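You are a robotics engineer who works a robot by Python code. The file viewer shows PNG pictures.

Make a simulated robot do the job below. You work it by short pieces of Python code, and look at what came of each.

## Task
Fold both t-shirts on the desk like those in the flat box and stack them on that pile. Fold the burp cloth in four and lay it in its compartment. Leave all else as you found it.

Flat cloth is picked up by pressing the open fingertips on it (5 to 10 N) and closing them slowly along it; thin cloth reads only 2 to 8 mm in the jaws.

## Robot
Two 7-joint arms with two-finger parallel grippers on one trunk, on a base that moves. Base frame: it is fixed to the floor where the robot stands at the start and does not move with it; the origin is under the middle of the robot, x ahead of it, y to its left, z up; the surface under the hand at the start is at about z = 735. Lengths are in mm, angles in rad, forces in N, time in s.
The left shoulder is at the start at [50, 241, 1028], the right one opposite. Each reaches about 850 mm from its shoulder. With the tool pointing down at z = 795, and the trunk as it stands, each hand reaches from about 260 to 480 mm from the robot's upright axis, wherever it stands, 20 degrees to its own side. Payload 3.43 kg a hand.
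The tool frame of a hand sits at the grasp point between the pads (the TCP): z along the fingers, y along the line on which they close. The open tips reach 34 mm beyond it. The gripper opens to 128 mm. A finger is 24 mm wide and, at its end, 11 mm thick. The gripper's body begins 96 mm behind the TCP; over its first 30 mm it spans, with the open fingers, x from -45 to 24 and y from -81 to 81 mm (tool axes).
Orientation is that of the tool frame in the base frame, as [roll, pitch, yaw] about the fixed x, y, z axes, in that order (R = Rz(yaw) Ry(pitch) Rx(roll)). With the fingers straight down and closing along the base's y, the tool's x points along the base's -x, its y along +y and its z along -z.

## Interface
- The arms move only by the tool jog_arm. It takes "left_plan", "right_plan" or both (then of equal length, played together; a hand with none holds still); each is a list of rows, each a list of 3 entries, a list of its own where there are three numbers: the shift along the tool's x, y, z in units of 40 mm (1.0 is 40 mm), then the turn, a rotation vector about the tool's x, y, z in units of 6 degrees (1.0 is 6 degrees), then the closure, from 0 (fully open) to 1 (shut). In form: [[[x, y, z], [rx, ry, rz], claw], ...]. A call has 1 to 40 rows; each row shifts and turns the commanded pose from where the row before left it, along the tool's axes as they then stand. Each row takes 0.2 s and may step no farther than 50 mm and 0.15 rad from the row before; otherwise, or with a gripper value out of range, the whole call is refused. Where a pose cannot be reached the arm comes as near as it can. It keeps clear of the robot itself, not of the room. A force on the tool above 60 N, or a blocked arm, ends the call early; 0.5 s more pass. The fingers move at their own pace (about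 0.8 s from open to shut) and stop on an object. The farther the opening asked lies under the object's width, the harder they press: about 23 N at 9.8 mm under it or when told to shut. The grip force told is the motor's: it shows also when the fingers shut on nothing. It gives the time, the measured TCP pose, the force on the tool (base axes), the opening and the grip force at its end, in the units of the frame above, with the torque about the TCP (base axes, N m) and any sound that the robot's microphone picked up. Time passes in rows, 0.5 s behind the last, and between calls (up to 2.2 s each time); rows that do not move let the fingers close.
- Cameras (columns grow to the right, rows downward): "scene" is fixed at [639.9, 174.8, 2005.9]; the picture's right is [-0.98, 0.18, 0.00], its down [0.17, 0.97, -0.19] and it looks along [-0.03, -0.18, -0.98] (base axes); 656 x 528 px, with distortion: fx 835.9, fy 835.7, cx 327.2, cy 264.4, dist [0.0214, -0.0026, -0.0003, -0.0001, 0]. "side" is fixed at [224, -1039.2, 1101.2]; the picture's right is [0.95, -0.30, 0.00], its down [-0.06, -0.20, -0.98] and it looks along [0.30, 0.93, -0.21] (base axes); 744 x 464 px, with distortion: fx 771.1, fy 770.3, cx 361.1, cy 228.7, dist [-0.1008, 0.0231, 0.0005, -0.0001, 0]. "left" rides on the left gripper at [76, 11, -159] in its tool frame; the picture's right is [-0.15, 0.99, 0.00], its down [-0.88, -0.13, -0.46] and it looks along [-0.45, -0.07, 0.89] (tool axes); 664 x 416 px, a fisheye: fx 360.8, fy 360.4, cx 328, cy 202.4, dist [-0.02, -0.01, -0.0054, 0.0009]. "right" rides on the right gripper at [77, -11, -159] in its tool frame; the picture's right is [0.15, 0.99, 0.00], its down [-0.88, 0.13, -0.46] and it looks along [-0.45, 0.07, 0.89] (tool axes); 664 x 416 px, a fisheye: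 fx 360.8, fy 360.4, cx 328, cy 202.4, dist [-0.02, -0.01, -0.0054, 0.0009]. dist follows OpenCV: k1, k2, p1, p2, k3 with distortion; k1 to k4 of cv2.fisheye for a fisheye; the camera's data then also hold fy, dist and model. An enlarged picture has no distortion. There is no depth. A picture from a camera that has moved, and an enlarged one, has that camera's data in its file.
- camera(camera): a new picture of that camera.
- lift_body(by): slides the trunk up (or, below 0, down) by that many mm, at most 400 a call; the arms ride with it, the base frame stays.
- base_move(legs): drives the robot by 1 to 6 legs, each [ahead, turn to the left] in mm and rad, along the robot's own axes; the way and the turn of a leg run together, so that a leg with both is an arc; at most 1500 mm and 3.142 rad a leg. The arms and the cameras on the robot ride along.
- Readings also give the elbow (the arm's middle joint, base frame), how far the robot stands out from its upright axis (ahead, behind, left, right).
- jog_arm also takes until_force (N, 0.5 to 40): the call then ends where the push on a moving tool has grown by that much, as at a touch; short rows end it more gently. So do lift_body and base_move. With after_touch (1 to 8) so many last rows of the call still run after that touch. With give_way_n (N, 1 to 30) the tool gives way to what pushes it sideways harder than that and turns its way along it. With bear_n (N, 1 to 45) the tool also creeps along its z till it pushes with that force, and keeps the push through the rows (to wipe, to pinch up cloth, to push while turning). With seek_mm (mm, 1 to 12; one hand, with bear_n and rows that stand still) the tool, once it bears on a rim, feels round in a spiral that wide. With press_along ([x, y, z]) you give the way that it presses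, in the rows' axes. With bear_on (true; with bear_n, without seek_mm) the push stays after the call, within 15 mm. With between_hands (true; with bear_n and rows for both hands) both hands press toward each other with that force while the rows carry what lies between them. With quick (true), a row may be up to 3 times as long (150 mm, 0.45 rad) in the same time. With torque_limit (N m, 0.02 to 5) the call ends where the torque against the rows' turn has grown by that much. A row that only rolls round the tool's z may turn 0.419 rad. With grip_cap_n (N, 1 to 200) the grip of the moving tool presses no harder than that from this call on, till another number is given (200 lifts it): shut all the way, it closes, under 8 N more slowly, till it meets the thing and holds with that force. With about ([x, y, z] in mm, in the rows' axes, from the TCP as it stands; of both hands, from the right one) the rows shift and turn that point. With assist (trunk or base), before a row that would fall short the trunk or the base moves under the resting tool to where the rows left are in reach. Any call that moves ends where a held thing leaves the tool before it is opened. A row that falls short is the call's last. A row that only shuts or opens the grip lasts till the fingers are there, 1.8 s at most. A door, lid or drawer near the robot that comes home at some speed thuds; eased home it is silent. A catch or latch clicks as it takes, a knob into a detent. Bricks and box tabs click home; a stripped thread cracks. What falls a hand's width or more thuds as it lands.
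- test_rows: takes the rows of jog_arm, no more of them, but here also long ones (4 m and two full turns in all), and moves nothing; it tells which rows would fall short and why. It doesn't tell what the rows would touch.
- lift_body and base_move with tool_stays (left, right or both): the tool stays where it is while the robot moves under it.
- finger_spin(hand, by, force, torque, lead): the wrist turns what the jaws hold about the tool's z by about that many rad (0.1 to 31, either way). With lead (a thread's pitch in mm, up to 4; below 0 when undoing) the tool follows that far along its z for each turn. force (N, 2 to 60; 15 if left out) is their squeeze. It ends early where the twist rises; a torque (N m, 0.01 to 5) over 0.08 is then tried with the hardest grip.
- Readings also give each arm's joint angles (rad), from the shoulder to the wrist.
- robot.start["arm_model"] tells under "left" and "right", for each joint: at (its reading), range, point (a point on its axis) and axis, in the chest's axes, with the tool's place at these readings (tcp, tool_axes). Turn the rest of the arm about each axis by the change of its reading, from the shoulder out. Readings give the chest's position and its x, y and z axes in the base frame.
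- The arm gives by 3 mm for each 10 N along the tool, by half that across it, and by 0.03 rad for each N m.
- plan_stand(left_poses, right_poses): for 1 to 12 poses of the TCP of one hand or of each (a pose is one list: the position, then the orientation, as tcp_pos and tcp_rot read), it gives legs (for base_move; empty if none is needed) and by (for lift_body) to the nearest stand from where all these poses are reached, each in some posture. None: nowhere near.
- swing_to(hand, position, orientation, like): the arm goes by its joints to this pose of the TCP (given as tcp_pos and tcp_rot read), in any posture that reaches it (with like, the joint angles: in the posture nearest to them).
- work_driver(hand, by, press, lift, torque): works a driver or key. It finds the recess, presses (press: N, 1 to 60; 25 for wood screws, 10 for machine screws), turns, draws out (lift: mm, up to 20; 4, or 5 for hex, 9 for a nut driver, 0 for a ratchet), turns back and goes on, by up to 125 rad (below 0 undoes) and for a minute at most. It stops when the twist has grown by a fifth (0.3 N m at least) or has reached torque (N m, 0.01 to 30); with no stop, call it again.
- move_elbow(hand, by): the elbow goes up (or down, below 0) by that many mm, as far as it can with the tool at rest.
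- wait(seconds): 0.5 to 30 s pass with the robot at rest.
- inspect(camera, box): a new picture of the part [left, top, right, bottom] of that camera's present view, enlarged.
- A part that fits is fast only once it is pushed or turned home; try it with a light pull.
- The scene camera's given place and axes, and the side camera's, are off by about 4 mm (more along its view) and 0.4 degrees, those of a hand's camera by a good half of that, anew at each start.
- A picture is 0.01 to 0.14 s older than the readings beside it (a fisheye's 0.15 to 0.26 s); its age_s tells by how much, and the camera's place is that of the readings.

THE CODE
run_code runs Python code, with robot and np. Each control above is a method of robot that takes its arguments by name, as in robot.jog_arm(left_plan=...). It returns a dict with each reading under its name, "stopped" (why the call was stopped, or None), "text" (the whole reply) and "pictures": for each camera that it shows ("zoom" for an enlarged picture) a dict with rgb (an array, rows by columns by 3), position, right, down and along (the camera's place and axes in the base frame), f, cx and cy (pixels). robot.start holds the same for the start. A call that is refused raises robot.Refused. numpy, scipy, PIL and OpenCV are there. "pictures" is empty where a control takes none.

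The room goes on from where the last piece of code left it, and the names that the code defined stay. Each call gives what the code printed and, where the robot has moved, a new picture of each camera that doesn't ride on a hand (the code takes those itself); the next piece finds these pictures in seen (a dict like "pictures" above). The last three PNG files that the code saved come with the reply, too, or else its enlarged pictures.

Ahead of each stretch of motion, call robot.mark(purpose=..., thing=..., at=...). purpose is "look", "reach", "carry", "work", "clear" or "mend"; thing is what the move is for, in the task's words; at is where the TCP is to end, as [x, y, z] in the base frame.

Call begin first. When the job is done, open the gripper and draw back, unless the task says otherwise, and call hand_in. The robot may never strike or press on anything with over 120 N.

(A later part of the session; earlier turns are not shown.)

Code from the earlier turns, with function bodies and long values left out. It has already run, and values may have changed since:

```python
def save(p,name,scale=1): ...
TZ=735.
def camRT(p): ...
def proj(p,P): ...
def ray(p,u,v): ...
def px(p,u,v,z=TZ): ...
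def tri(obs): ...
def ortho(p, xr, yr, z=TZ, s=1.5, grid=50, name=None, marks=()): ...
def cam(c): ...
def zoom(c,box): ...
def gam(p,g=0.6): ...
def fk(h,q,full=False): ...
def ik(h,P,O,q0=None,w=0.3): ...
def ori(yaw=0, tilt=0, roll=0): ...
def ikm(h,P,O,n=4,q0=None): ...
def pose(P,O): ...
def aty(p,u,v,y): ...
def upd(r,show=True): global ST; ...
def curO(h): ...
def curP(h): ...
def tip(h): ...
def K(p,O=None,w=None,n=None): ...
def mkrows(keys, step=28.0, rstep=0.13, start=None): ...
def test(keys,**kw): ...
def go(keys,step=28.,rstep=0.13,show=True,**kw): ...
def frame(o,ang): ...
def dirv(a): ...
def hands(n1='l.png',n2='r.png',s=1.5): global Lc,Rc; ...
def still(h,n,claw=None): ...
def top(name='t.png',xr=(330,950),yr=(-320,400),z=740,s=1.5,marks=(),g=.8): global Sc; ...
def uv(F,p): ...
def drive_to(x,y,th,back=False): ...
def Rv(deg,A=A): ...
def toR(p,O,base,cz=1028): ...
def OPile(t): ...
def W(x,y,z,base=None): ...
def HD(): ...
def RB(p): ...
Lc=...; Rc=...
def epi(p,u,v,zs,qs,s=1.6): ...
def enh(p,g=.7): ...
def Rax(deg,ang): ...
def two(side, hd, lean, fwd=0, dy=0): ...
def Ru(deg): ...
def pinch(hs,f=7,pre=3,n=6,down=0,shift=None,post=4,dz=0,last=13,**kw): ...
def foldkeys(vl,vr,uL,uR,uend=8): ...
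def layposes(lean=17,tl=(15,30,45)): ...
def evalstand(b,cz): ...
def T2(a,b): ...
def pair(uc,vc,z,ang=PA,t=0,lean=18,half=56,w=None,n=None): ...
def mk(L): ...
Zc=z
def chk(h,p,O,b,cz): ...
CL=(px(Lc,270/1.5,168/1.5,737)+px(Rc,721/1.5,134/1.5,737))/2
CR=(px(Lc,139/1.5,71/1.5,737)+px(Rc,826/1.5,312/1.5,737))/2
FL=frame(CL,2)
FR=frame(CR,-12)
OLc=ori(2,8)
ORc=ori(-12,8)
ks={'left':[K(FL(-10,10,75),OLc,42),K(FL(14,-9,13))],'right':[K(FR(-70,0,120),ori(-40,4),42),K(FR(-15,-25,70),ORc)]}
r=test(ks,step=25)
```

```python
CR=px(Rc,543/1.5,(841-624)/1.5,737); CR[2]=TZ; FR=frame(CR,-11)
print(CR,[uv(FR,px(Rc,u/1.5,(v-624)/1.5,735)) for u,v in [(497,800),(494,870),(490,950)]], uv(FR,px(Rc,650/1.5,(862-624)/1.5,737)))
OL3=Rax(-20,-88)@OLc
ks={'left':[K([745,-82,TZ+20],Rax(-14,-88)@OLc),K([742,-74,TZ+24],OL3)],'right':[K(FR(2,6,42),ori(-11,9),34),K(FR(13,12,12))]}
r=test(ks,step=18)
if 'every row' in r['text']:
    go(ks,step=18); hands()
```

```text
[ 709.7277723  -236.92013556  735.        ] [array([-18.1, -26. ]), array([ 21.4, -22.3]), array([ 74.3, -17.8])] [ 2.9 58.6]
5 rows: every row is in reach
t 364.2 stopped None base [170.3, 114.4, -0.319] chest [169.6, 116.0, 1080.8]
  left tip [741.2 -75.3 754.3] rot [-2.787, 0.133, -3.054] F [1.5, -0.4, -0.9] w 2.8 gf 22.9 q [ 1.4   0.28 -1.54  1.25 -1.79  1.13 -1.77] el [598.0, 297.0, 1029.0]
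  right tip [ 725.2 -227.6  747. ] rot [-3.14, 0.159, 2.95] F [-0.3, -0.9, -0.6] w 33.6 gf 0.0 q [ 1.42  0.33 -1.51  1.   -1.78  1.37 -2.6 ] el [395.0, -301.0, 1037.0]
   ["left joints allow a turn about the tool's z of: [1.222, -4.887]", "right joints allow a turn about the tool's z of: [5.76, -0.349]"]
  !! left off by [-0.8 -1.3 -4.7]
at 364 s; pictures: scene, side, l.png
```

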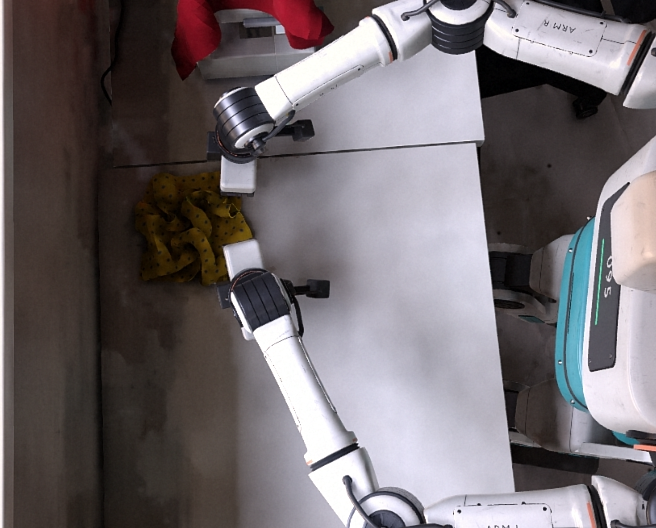

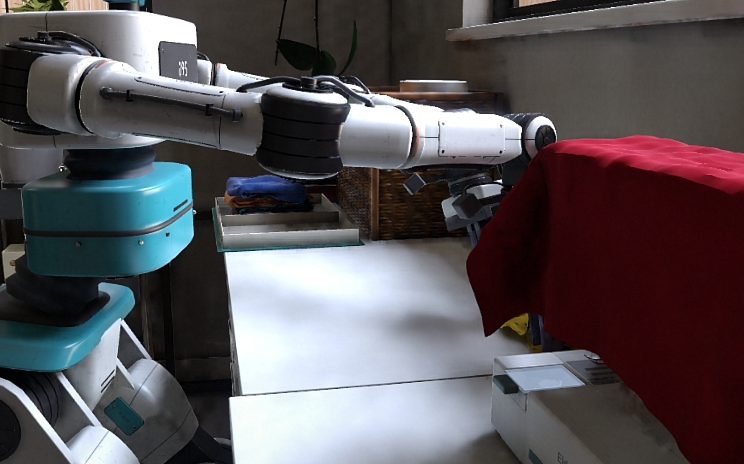

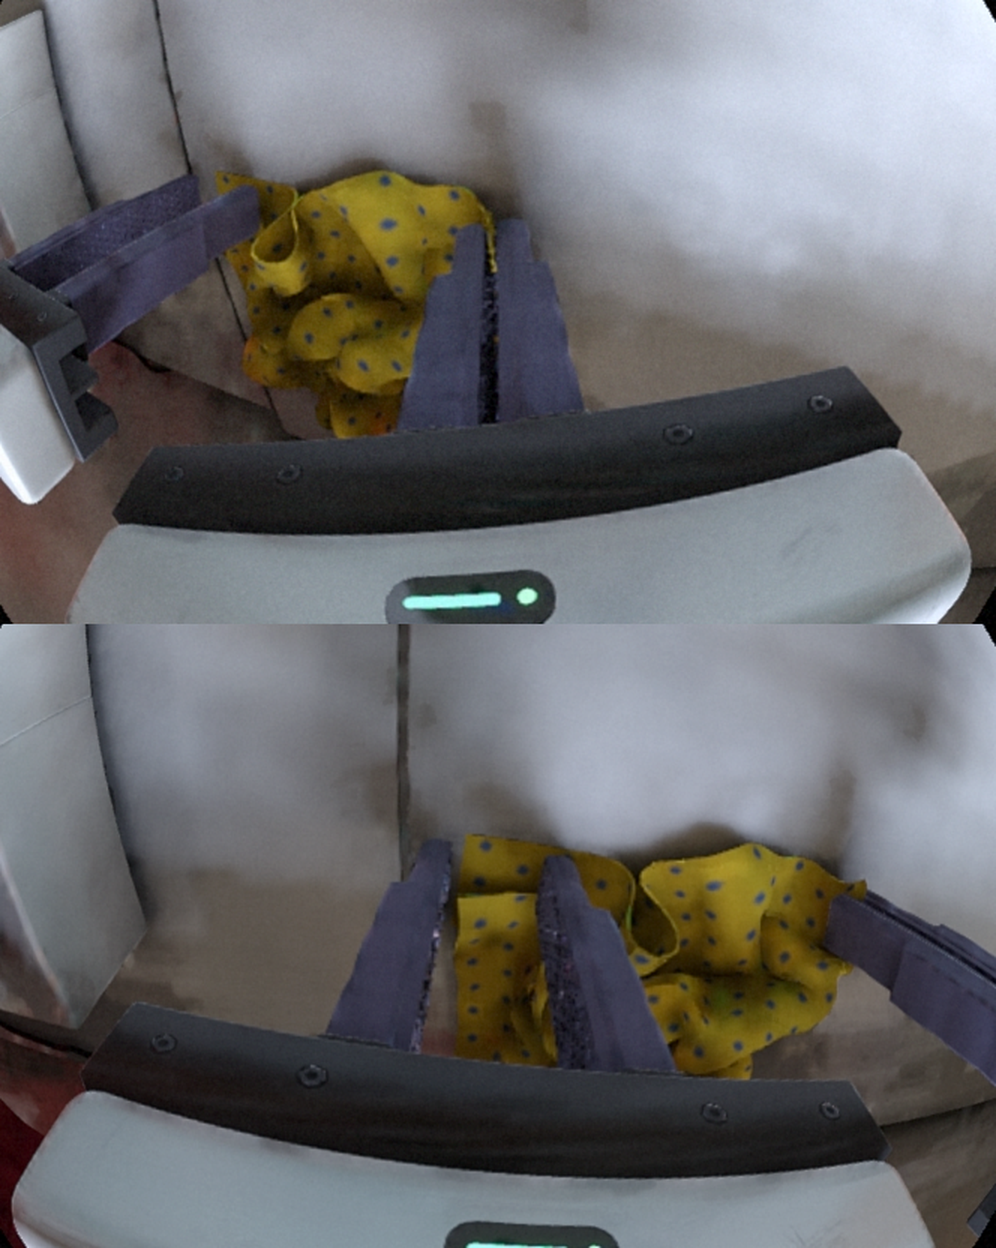

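```python
z=zoom('right',[250,110,420,230]); save(gam(z,.7),'a.png',1.3)
z=zoom('left',[80,90,240,210]); save(gam(z,.7),'b.png',1.3)
print(tri([(Rc,457/1.5,(898-624)/1.5),(Zc,745/1.6,58/1.6)]))
```

```text
(array([ 726.61994571, -237.34600076,  753.98207287]), [np.float64(4.354251890125872), np.float64(4.35425189012568)])
at 364 s; pictures: a.png, b.png
```

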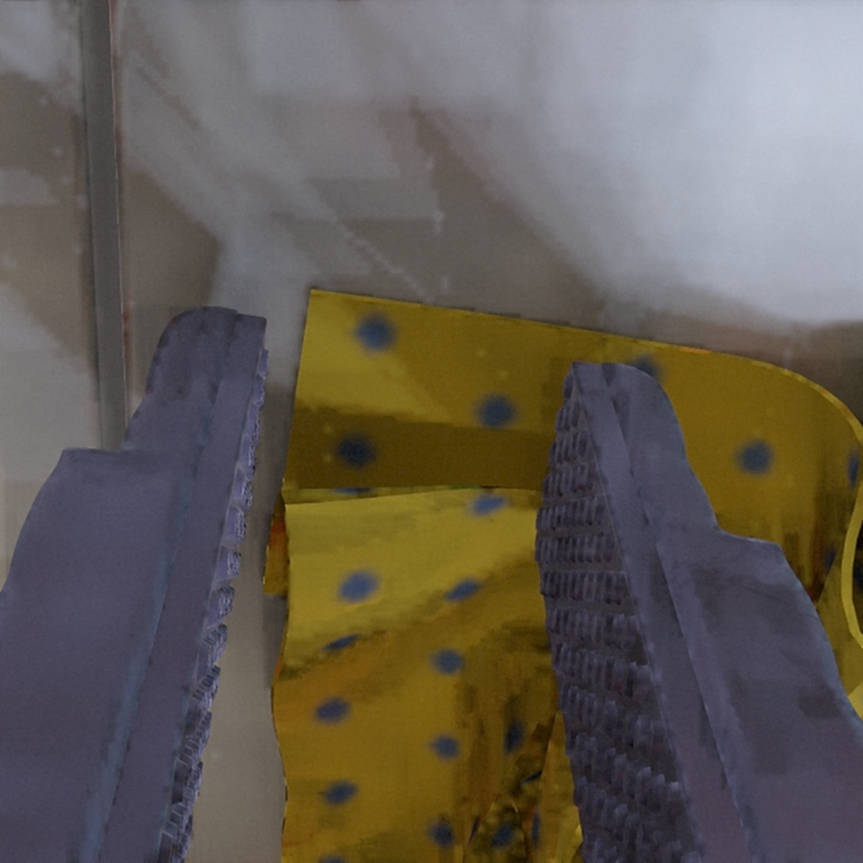

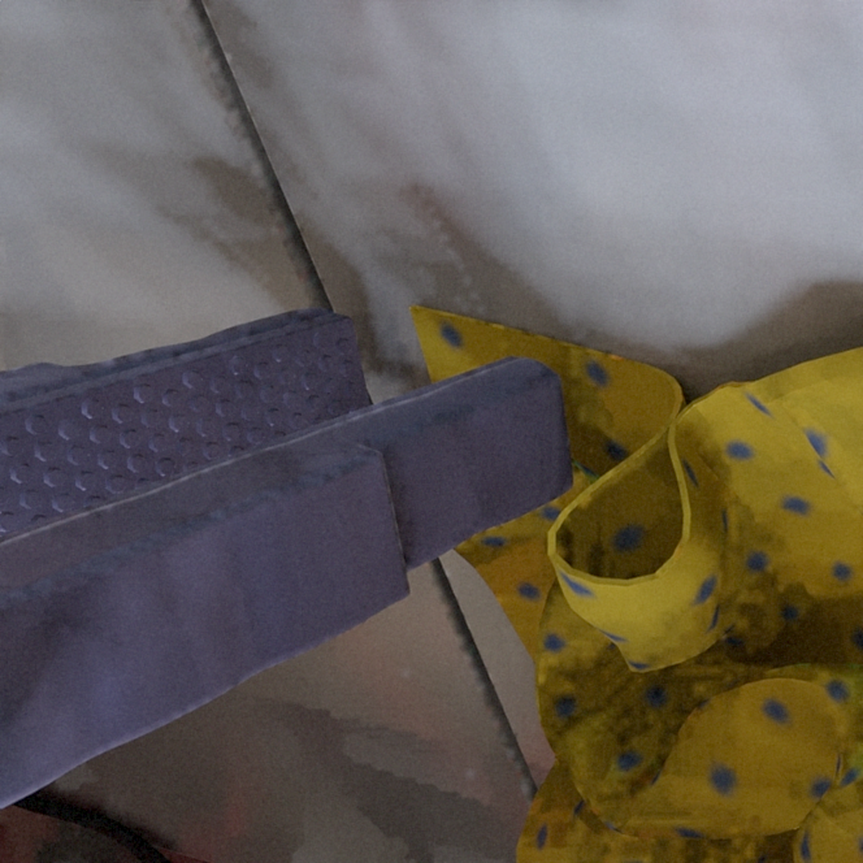

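```python
go({'right':[K(FR(3,12,12),ori(-11,6)),K(FR(4.5,12,5),ori(-11,4))]})
z=zoom('right',[250,110,420,230]); save(gam(z,.7),'a.png',1.3)
z=zoom('left',[80,90,240,210]); save(gam(z,.7),'b.png',1.3)
```

```text
t 365.0 stopped None base [170.3, 114.4, -0.319] chest [169.9, 116.2, 1080.8]
  left tip [741.6 -74.9 754.4] rot [-2.789, 0.133, -3.054] F [1.4, -0.7, -1.3] w 2.8 gf 23.1 q [ 1.4   0.28 -1.54  1.25 -1.79  1.13 -1.77] el [598.0, 297.0, 1029.0]
  right tip [ 716.8 -226.6  739.5] rot [3.135, 0.066, 2.948] F [-0.3, -0.9, -1.2] w 33.6 gf 0.0 q [ 1.42  0.27 -1.5   0.86 -1.73  1.43 -2.68] el [405.0, -284.0, 1035.0]
   ["right joints allow a turn about the tool's z of: [5.76, -0.349]"]
at 365 s; pictures: scene, side, a.png, b.png
```

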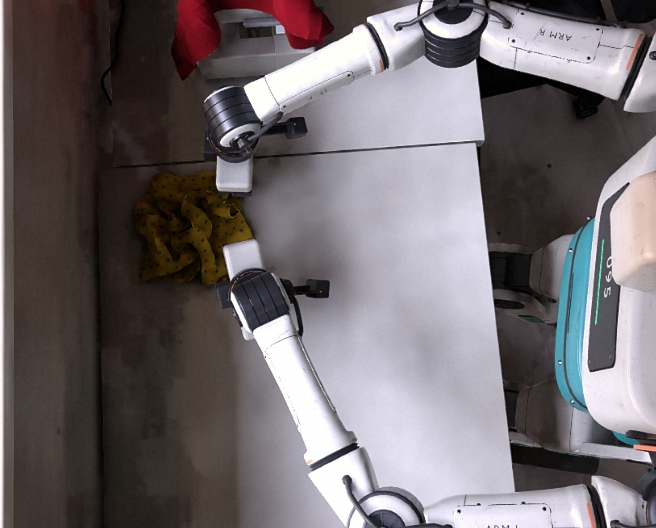

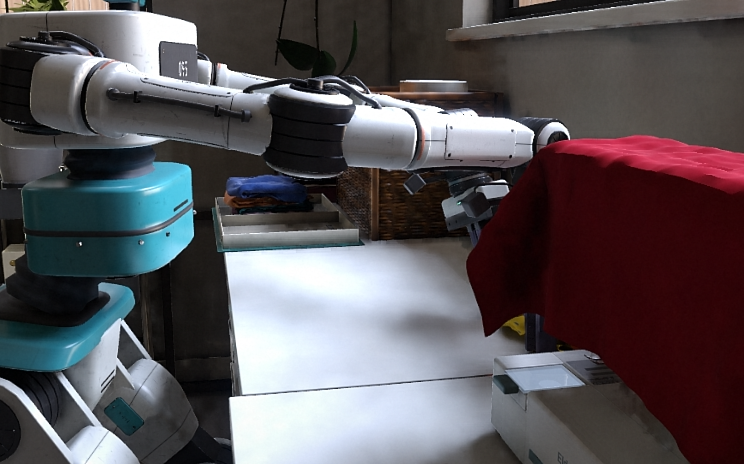

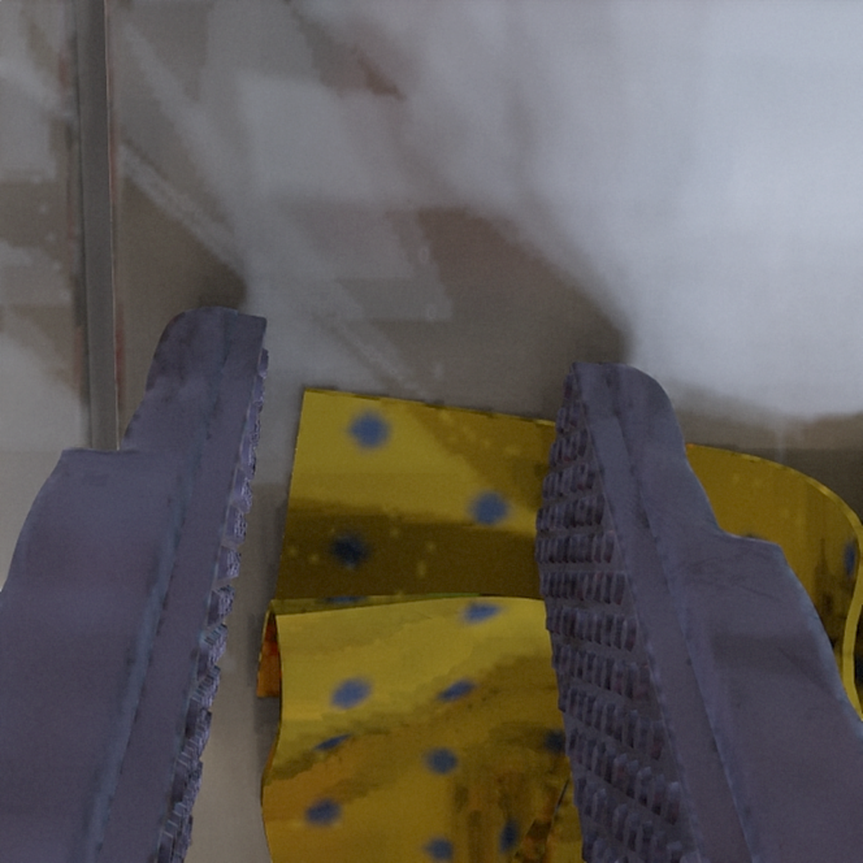

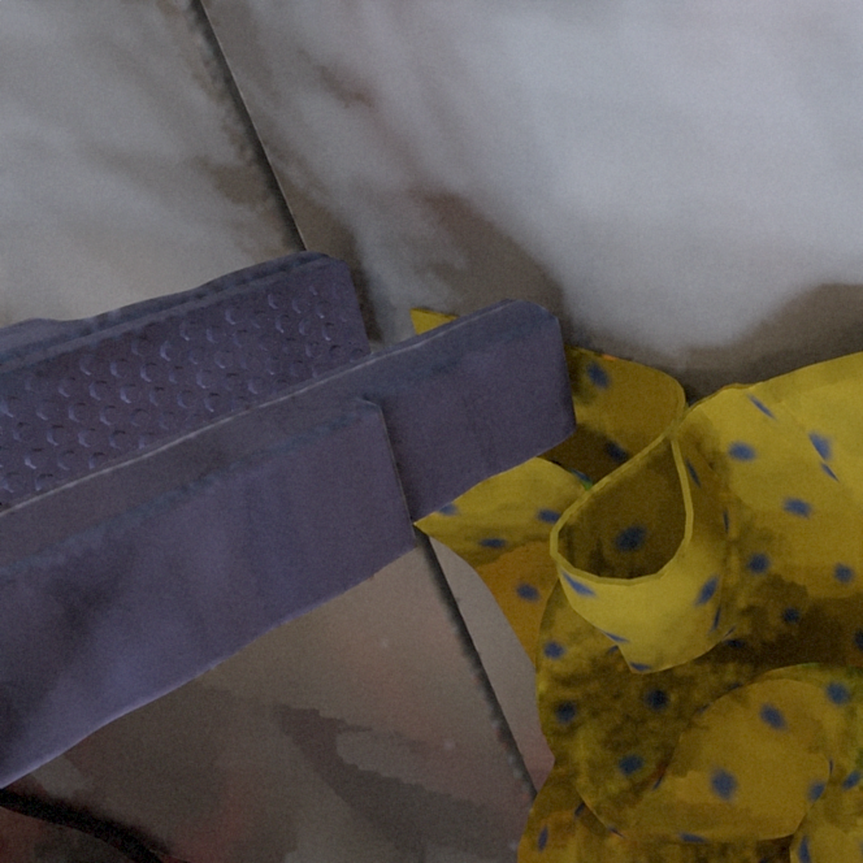

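```python
pinch(['right'],f=7,down=2,shift={'right':10},n=5)
hands()
```

```text
t 368.0 stopped None base [170.3, 114.4, -0.319] chest [169.3, 116.3, 1080.8]
  left tip [741.2 -74.8 754.8] rot [-2.789, 0.134, -3.054] F [1.2, -0.7, -1.7] w 2.8 gf 22.7 q [ 1.4   0.28 -1.54  1.25 -1.79  1.13 -1.77] el [598.0, 297.0, 1029.0]
  right tip [ 719.6 -217.6  736.6] rot [3.14, 0.07, 2.943] F [0.4, -1.2, 6.5] w 2.3 gf 22.4 q [ 1.41  0.25 -1.51  0.85 -1.73  1.42 -2.66] el [409.0, -278.0, 1033.0]
   ["right joints allow a turn about the tool's z of: [5.76, -0.349]"]
at 368 s; pictures: scene, side, l.png
```

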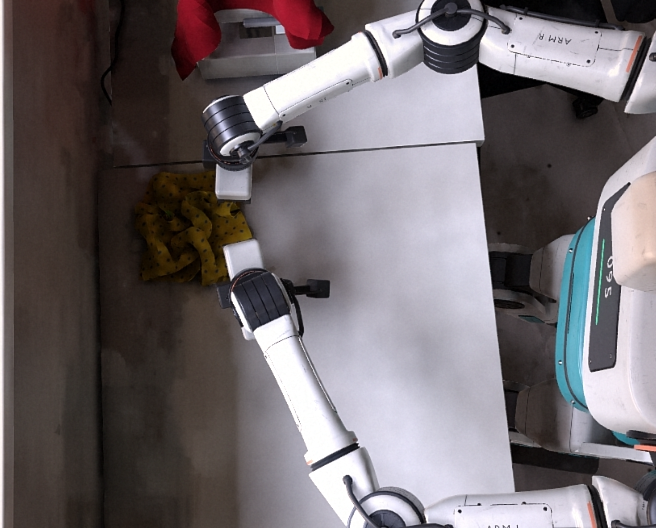

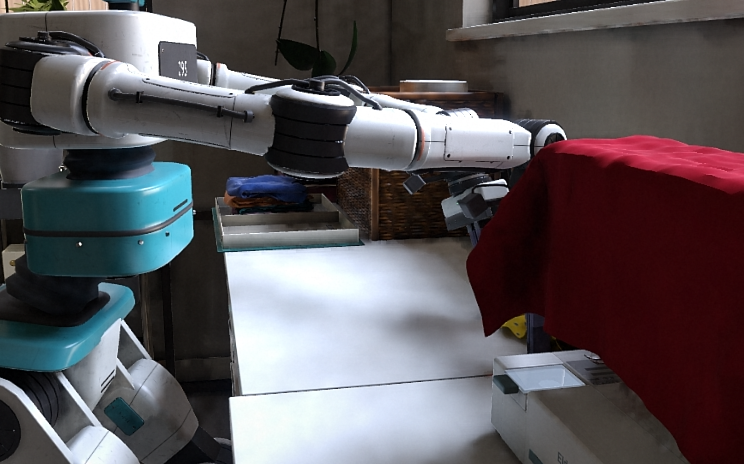

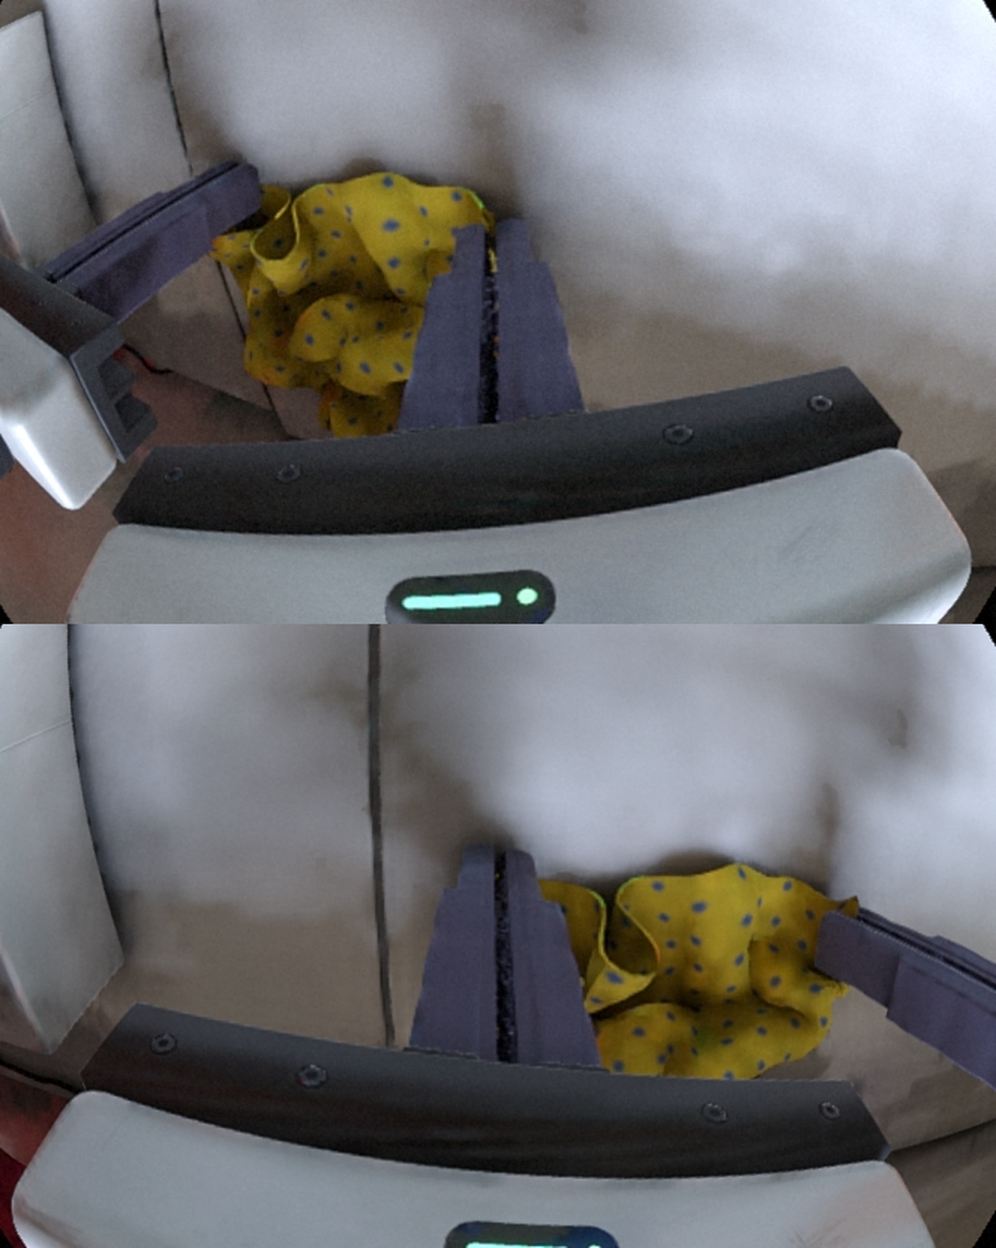

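```python
CA=-14; FC=frame((600,-15),CA)
def cp(u,v,z,sep,t=5,lean=22,w=None,n=None,ang=None):
    ang=CA if ang is None else ang
    c=FC(u,v,z); s=dirv(ang+90)*sep/2
    return K(c+s,Rax(-lean,ang-90)@ori(ang,t),w,n),K(c-s,Rax(-lean,ang+90)@ori(ang,t),w,n)
print(uv(FC,tip('left')),uv(FC,tip('right')))
L=[cp(140,-88,45,160,t=10,lean=12,ang=-10),cp(110,-55,150,200,t=12,lean=18),cp(70,-15,280,225,t=10),cp(45,0,375,230,t=8)]
r=test(mk(L),step=28)
if 'every row' in r['text']:
    robot.mark(purpose='work',thing='burp cloth, lift by two corners and spread',at=list(map(float,FC(45,125,405))))
    go(mk(L),step=28); hands(); z=zoom('side',[200,0,560,340]); save(gam(z,.6),'z.png',1.3)
```

```text
[151.5 -23.9] [ 165.1 -167.7]
17 rows: every row is in reach
t 371.9 stopped None base [170.3, 114.4, -0.319] chest [169.8, 116.1, 1080.8]
  left tip [ 672.4   86.2 1110.2] rot [-2.749, 0.129, 2.948] F [0.5, 0.3, -2.8] w 2.8 gf 23.4 q [ 1.92  0.66 -1.16  1.47 -1.23  1.79 -2.04] el [575.0, 419.0, 1177.0]
  right tip [ 615.1 -137.5 1106.5] rot [2.749, 0.127, 2.848] F [-0.8, 0.5, -1.8] w 2.3 gf 23.2 q [ 1.87  0.52 -1.11  1.32 -1.27  1.83 -2.21] el [346.0, -343.1, 1171.0]
   ["left joints allow a turn about the tool's z of: [0.873, -5.236]", "right joints allow a turn about the tool's z of: [5.411, -0.698]"]
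at 373 s; pictures: scene, side, l.png, z.png
```

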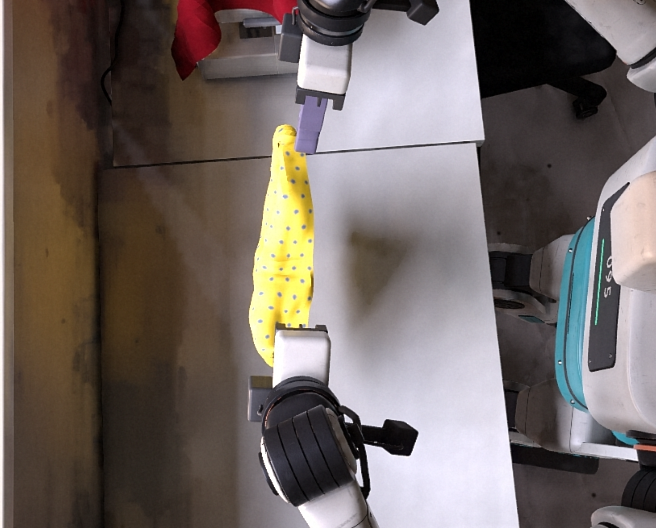

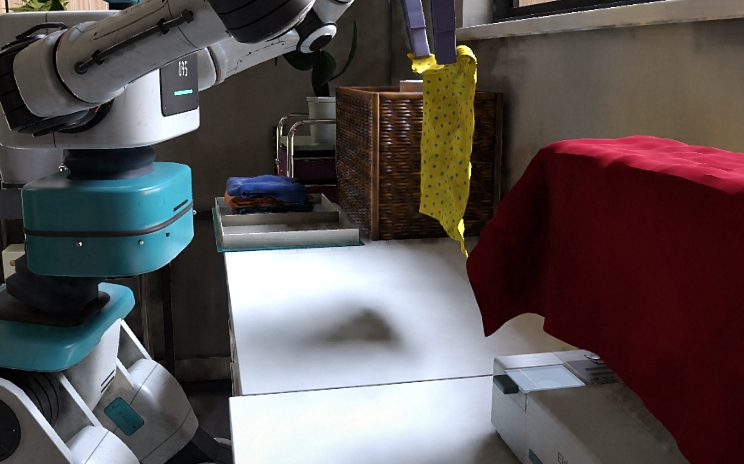

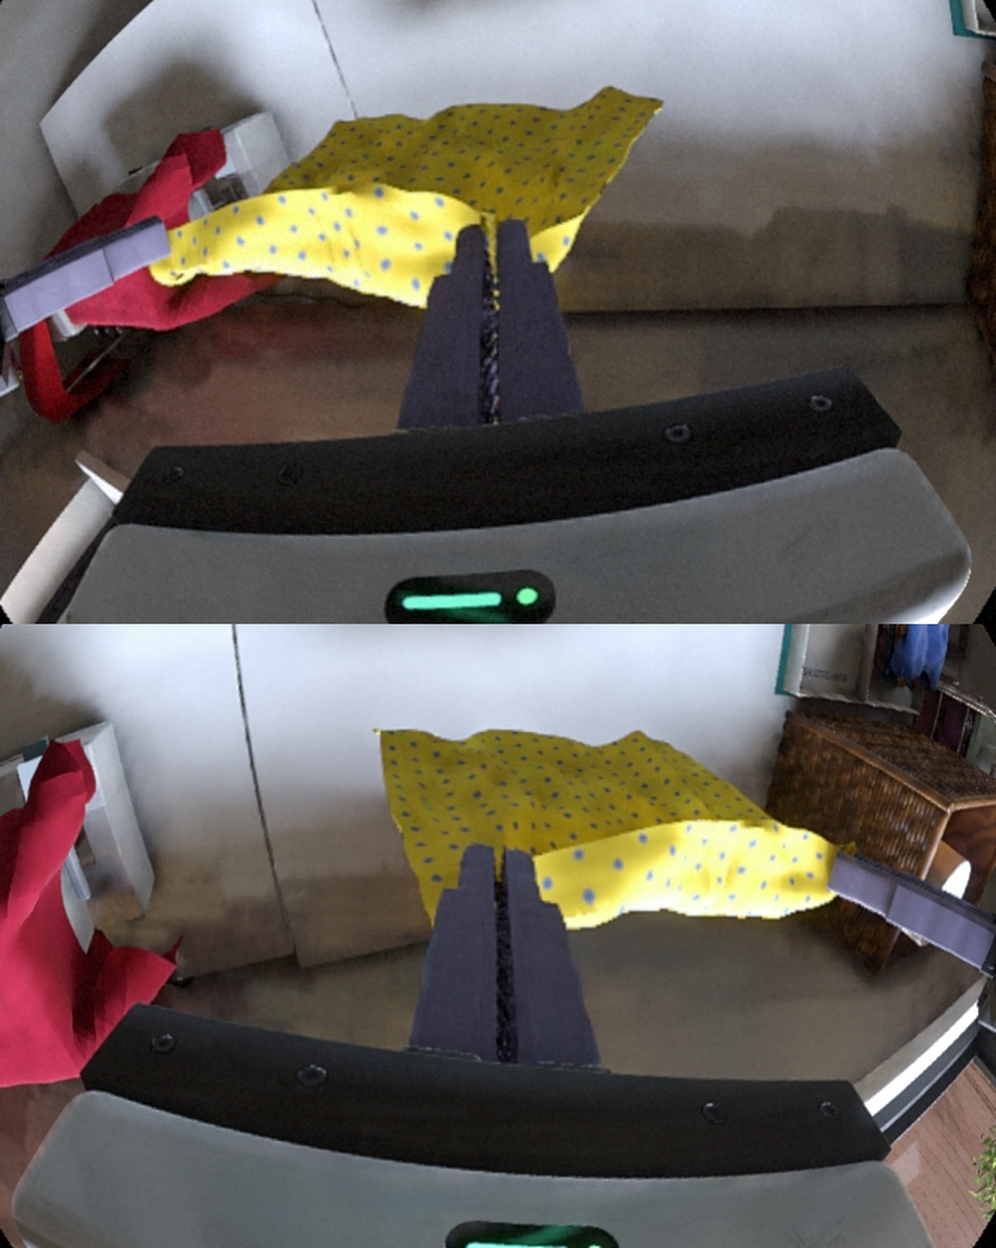

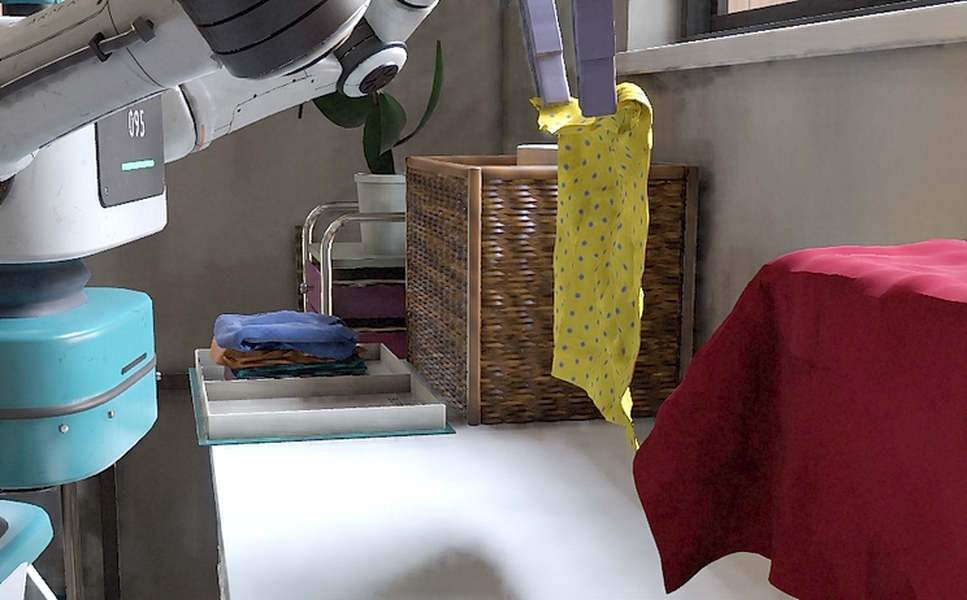

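```python
a=T2((662,100),(639,731)); b=T2((335,122),(376,730)); print(a,b,np.linalg.norm(a[0]-b[0]))
for c,(u,v) in [(Lc,(662/1.5,100/1.5)),(Rc,(639/1.5,107/1.5))]:
    print(tri([(c,u,v),(z,553/1.3,373/1.3)]))
for c,(u,v) in [(Lc,(335/1.5,122/1.5)),(Rc,(376/1.5,106/1.5))]:
    print(tri([(c,u,v),(z,637/1.3,449/1.3)]))
zs=zoom('scene',[200,110,400,380]); save(gam(zs,.8),'a.png',1.6)
```

```text
(array([688.3862514 , 122.71700925, 830.02992536]), [np.float64(4.894978683212774), np.float64(4.894978683212849)]) (array([ 614.37192682, -146.01840794,  894.74531348]), [np.float64(1.0592108249888827), np.float64(1.0592108249888548)]) 286.15542307518746
(array([692.2647639 , 123.77790134, 858.96984881]), [np.float64(5.851608940688469), np.float64(5.851608940688431)])
(array([677.19274165,  95.58125206, 865.27325753]), [np.float64(9.05139165035079), np.float64(9.051391650350894)])
(array([ 627.73263598, -183.54040798,  861.05770788]), [np.float64(11.255135573681974), np.float64(11.255135573681835)])
(array([ 641.44824182, -145.86791086,  851.49612913]), [np.float64(15.070656203835648), np.float64(15.070656203835375)])
at 375 s; pictures: a.png
```

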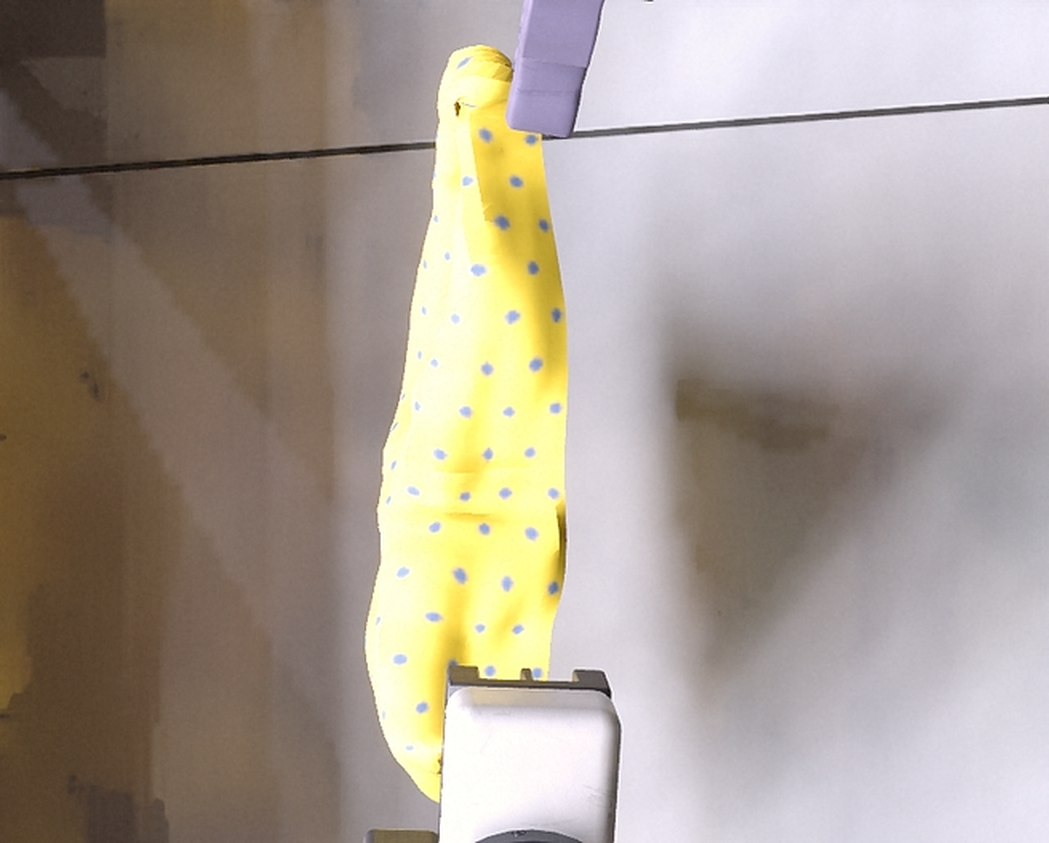

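```python
L=[cp(-60,0,330,233,t=2),cp(-118,0,285,234,t=-6),cp(-108,0,255,234,t=-10),cp(-75,0,226,234,t=-12),cp(-25,0,185,234,t=-12),cp(35,0,140,234,t=-10),cp(85,0,108,234,t=-5)]
LB=[cp(45,0,112,234,t=5),cp(-8,0,86,234,t=10),cp(-45,0,48,234,t=10),cp(-63,0,14,234,t=10)]
r=test(mk(L+LB),step=26)
if 'every row' in r['text']:
    robot.mark(purpose='work',thing='burp cloth, lay down and fold in half',at=list(map(float,FC(-68,130,45))))
    go(mk(L),step=24); hands(); top(yr=(-300,300)); z=zoom('side',[250,150,520,400]); save(gam(z,.6),'z.png',1.3)
```

```text
31 rows: every row is in reach
t 379.8 stopped None base [170.3, 114.4, -0.319] chest [169.5, 116.0, 1077.4]
  left tip [711.1  79.  841.7] rot [-2.759, -0.084, 2.864] F [-0.7, 0.4, -1.5] w 2.8 gf 23.0 q [ 1.46  0.67 -1.36  1.4  -1.35  1.49 -2.35] el [591.0, 417.0, 1054.0]
  right tip [ 654.4 -150.9  843.1] rot [2.761, -0.08, 2.929] F [-0.2, 1.3, 1.0] w 2.3 gf 23.1 q [ 1.46  0.48 -1.31  1.19 -1.38  1.58 -2.53] el [368.0, -338.0, 1050.0]
   ["left joints allow a turn about the tool's z of: [0.524, -5.411]", "right joints allow a turn about the tool's z of: [5.585, -0.349]"]
at 380 s; pictures: scene, side, l.png, t.png, z.png
```

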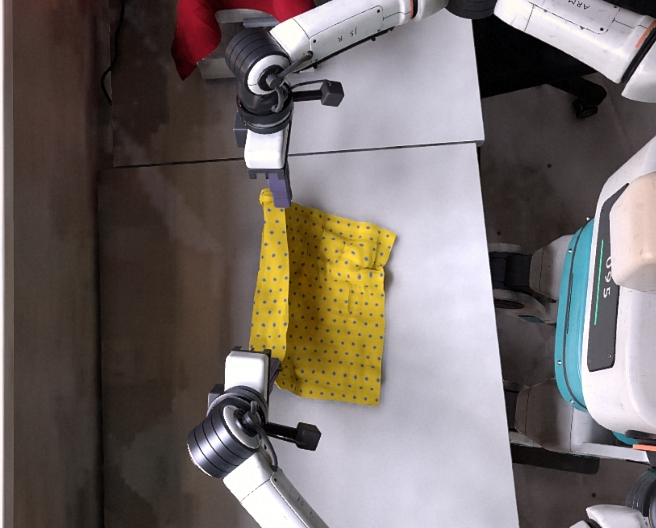

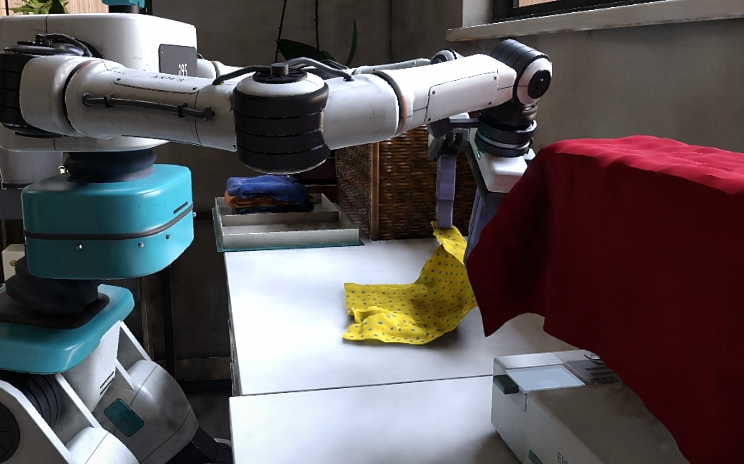

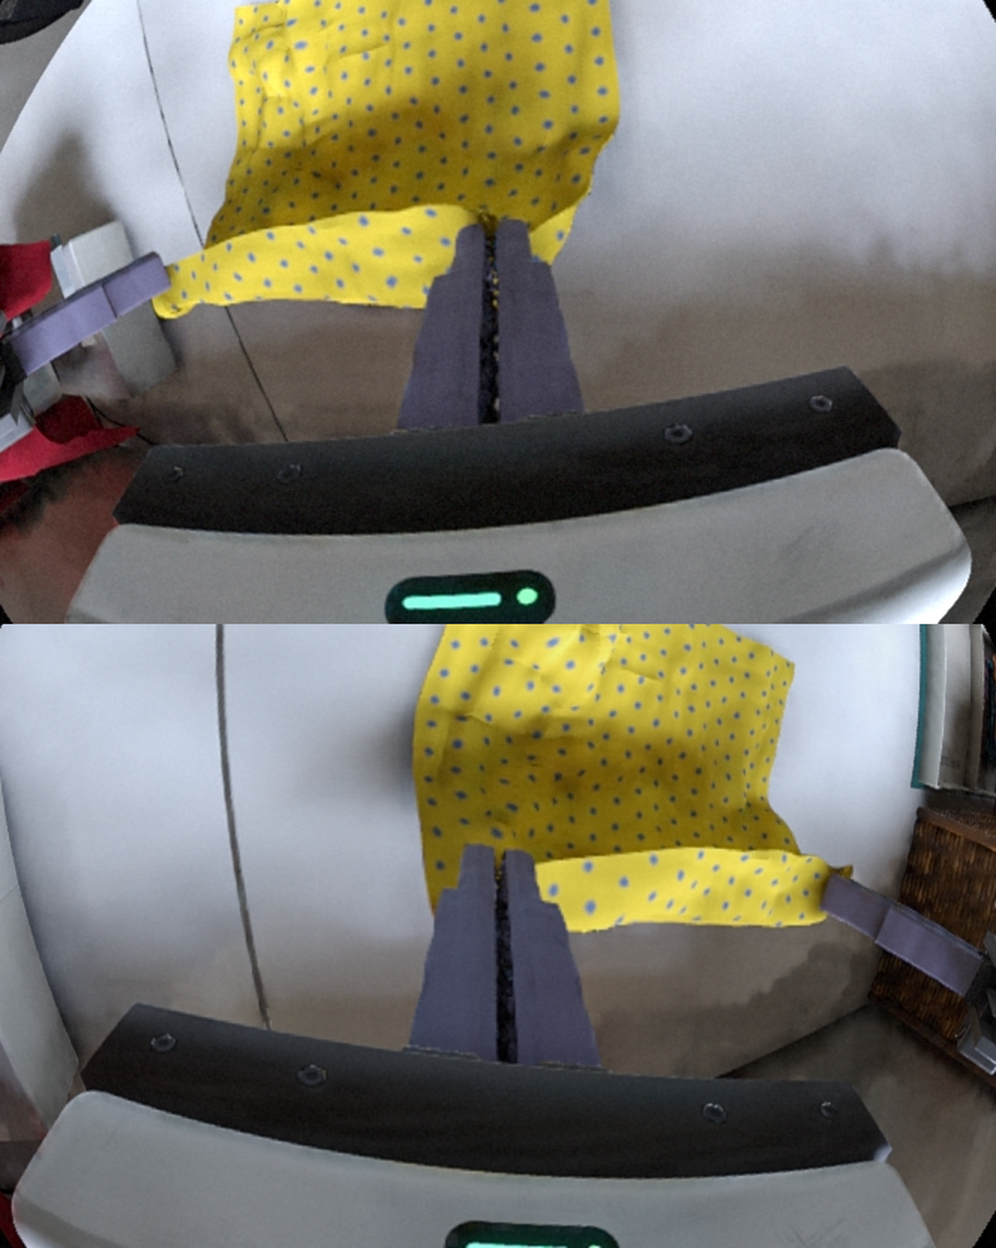

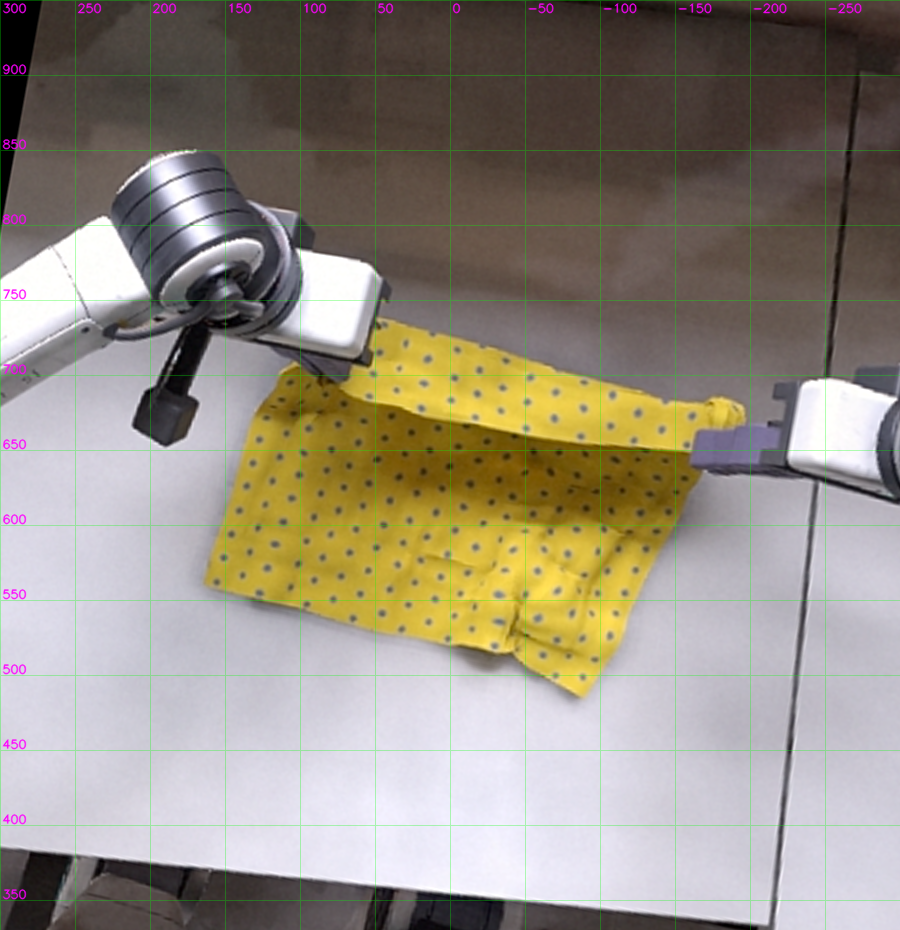

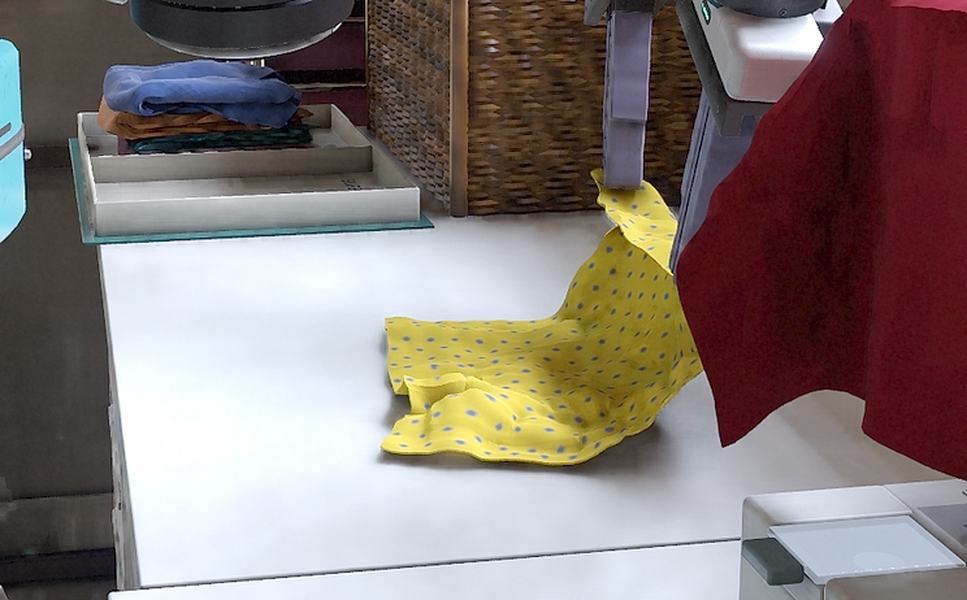

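```python
zs=zoom('scene',[270,180,430,420]); Zc=zs
ortho(gam(zs,1.2),(460,700),(-190,190),737,2.6,25,'a.png')
```

```text
at 380 s; pictures: a.png
```

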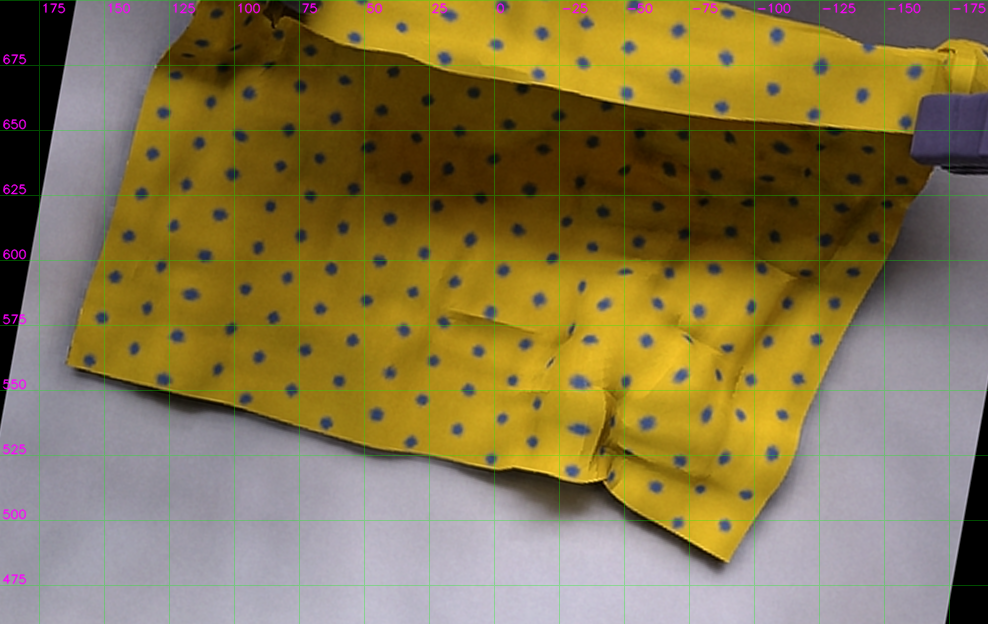

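```python
def OC(h,t,lean=22): return Rax(-lean,CA+(-90 if h=='left' else 90))@ori(CA,t)
ks={'left':[K(FC(45,121,112),OC('left',2)),K(FC(-8,127,86),OC('left',5)),K(FC(-45,132,48),OC('left',2)),K(FC(-60,134,13),OC('left',-2))],
    'right':[K(FC(42,-111,112),OC('right',2)),K(FC(-14,-100,88),OC('right',5)),K(FC(-60,-88,56),OC('right',2)),K(FC(-80,-81,15),OC('right',-2))]}
r=test(ks,step=20)
if 'every row' in r['text']:
    go(ks,step=20); hands(); zs=zoom('scene',[260,170,440,430]); ortho(gam(zs,1.1),(440,720),(-190,210),737,2.4,25,'a.png')
```

```text
13 rows: every row is in reach
t 383.0 stopped None base [170.3, 114.4, -0.319] chest [169.6, 116.1, 1080.8]
  left tip [573.5 129.2 748.6] rot [-2.754, -0.033, 2.89] F [0.2, 0.1, -0.8] w 2.8 gf 23.0 q [ 1.23  1.02 -1.46  2.09 -1.61  1.17 -2.04] el [535.0, 517.0, 1024.0]
  right tip [502.2 -74.3 749.6] rot [2.751, -0.033, 2.911] F [-0.8, -0.1, -0.2] w 2.3 gf 22.9 q [ 1.19  0.79 -1.4   2.02 -1.64  1.26 -2.06] el [279.0, -394.0, 998.0]
   ["left joints allow a turn about the tool's z of: [0.873, -5.061]", "right joints allow a turn about the tool's z of: [5.061, -0.873]"]
at 384 s; pictures: scene, side, l.png, a.png
```

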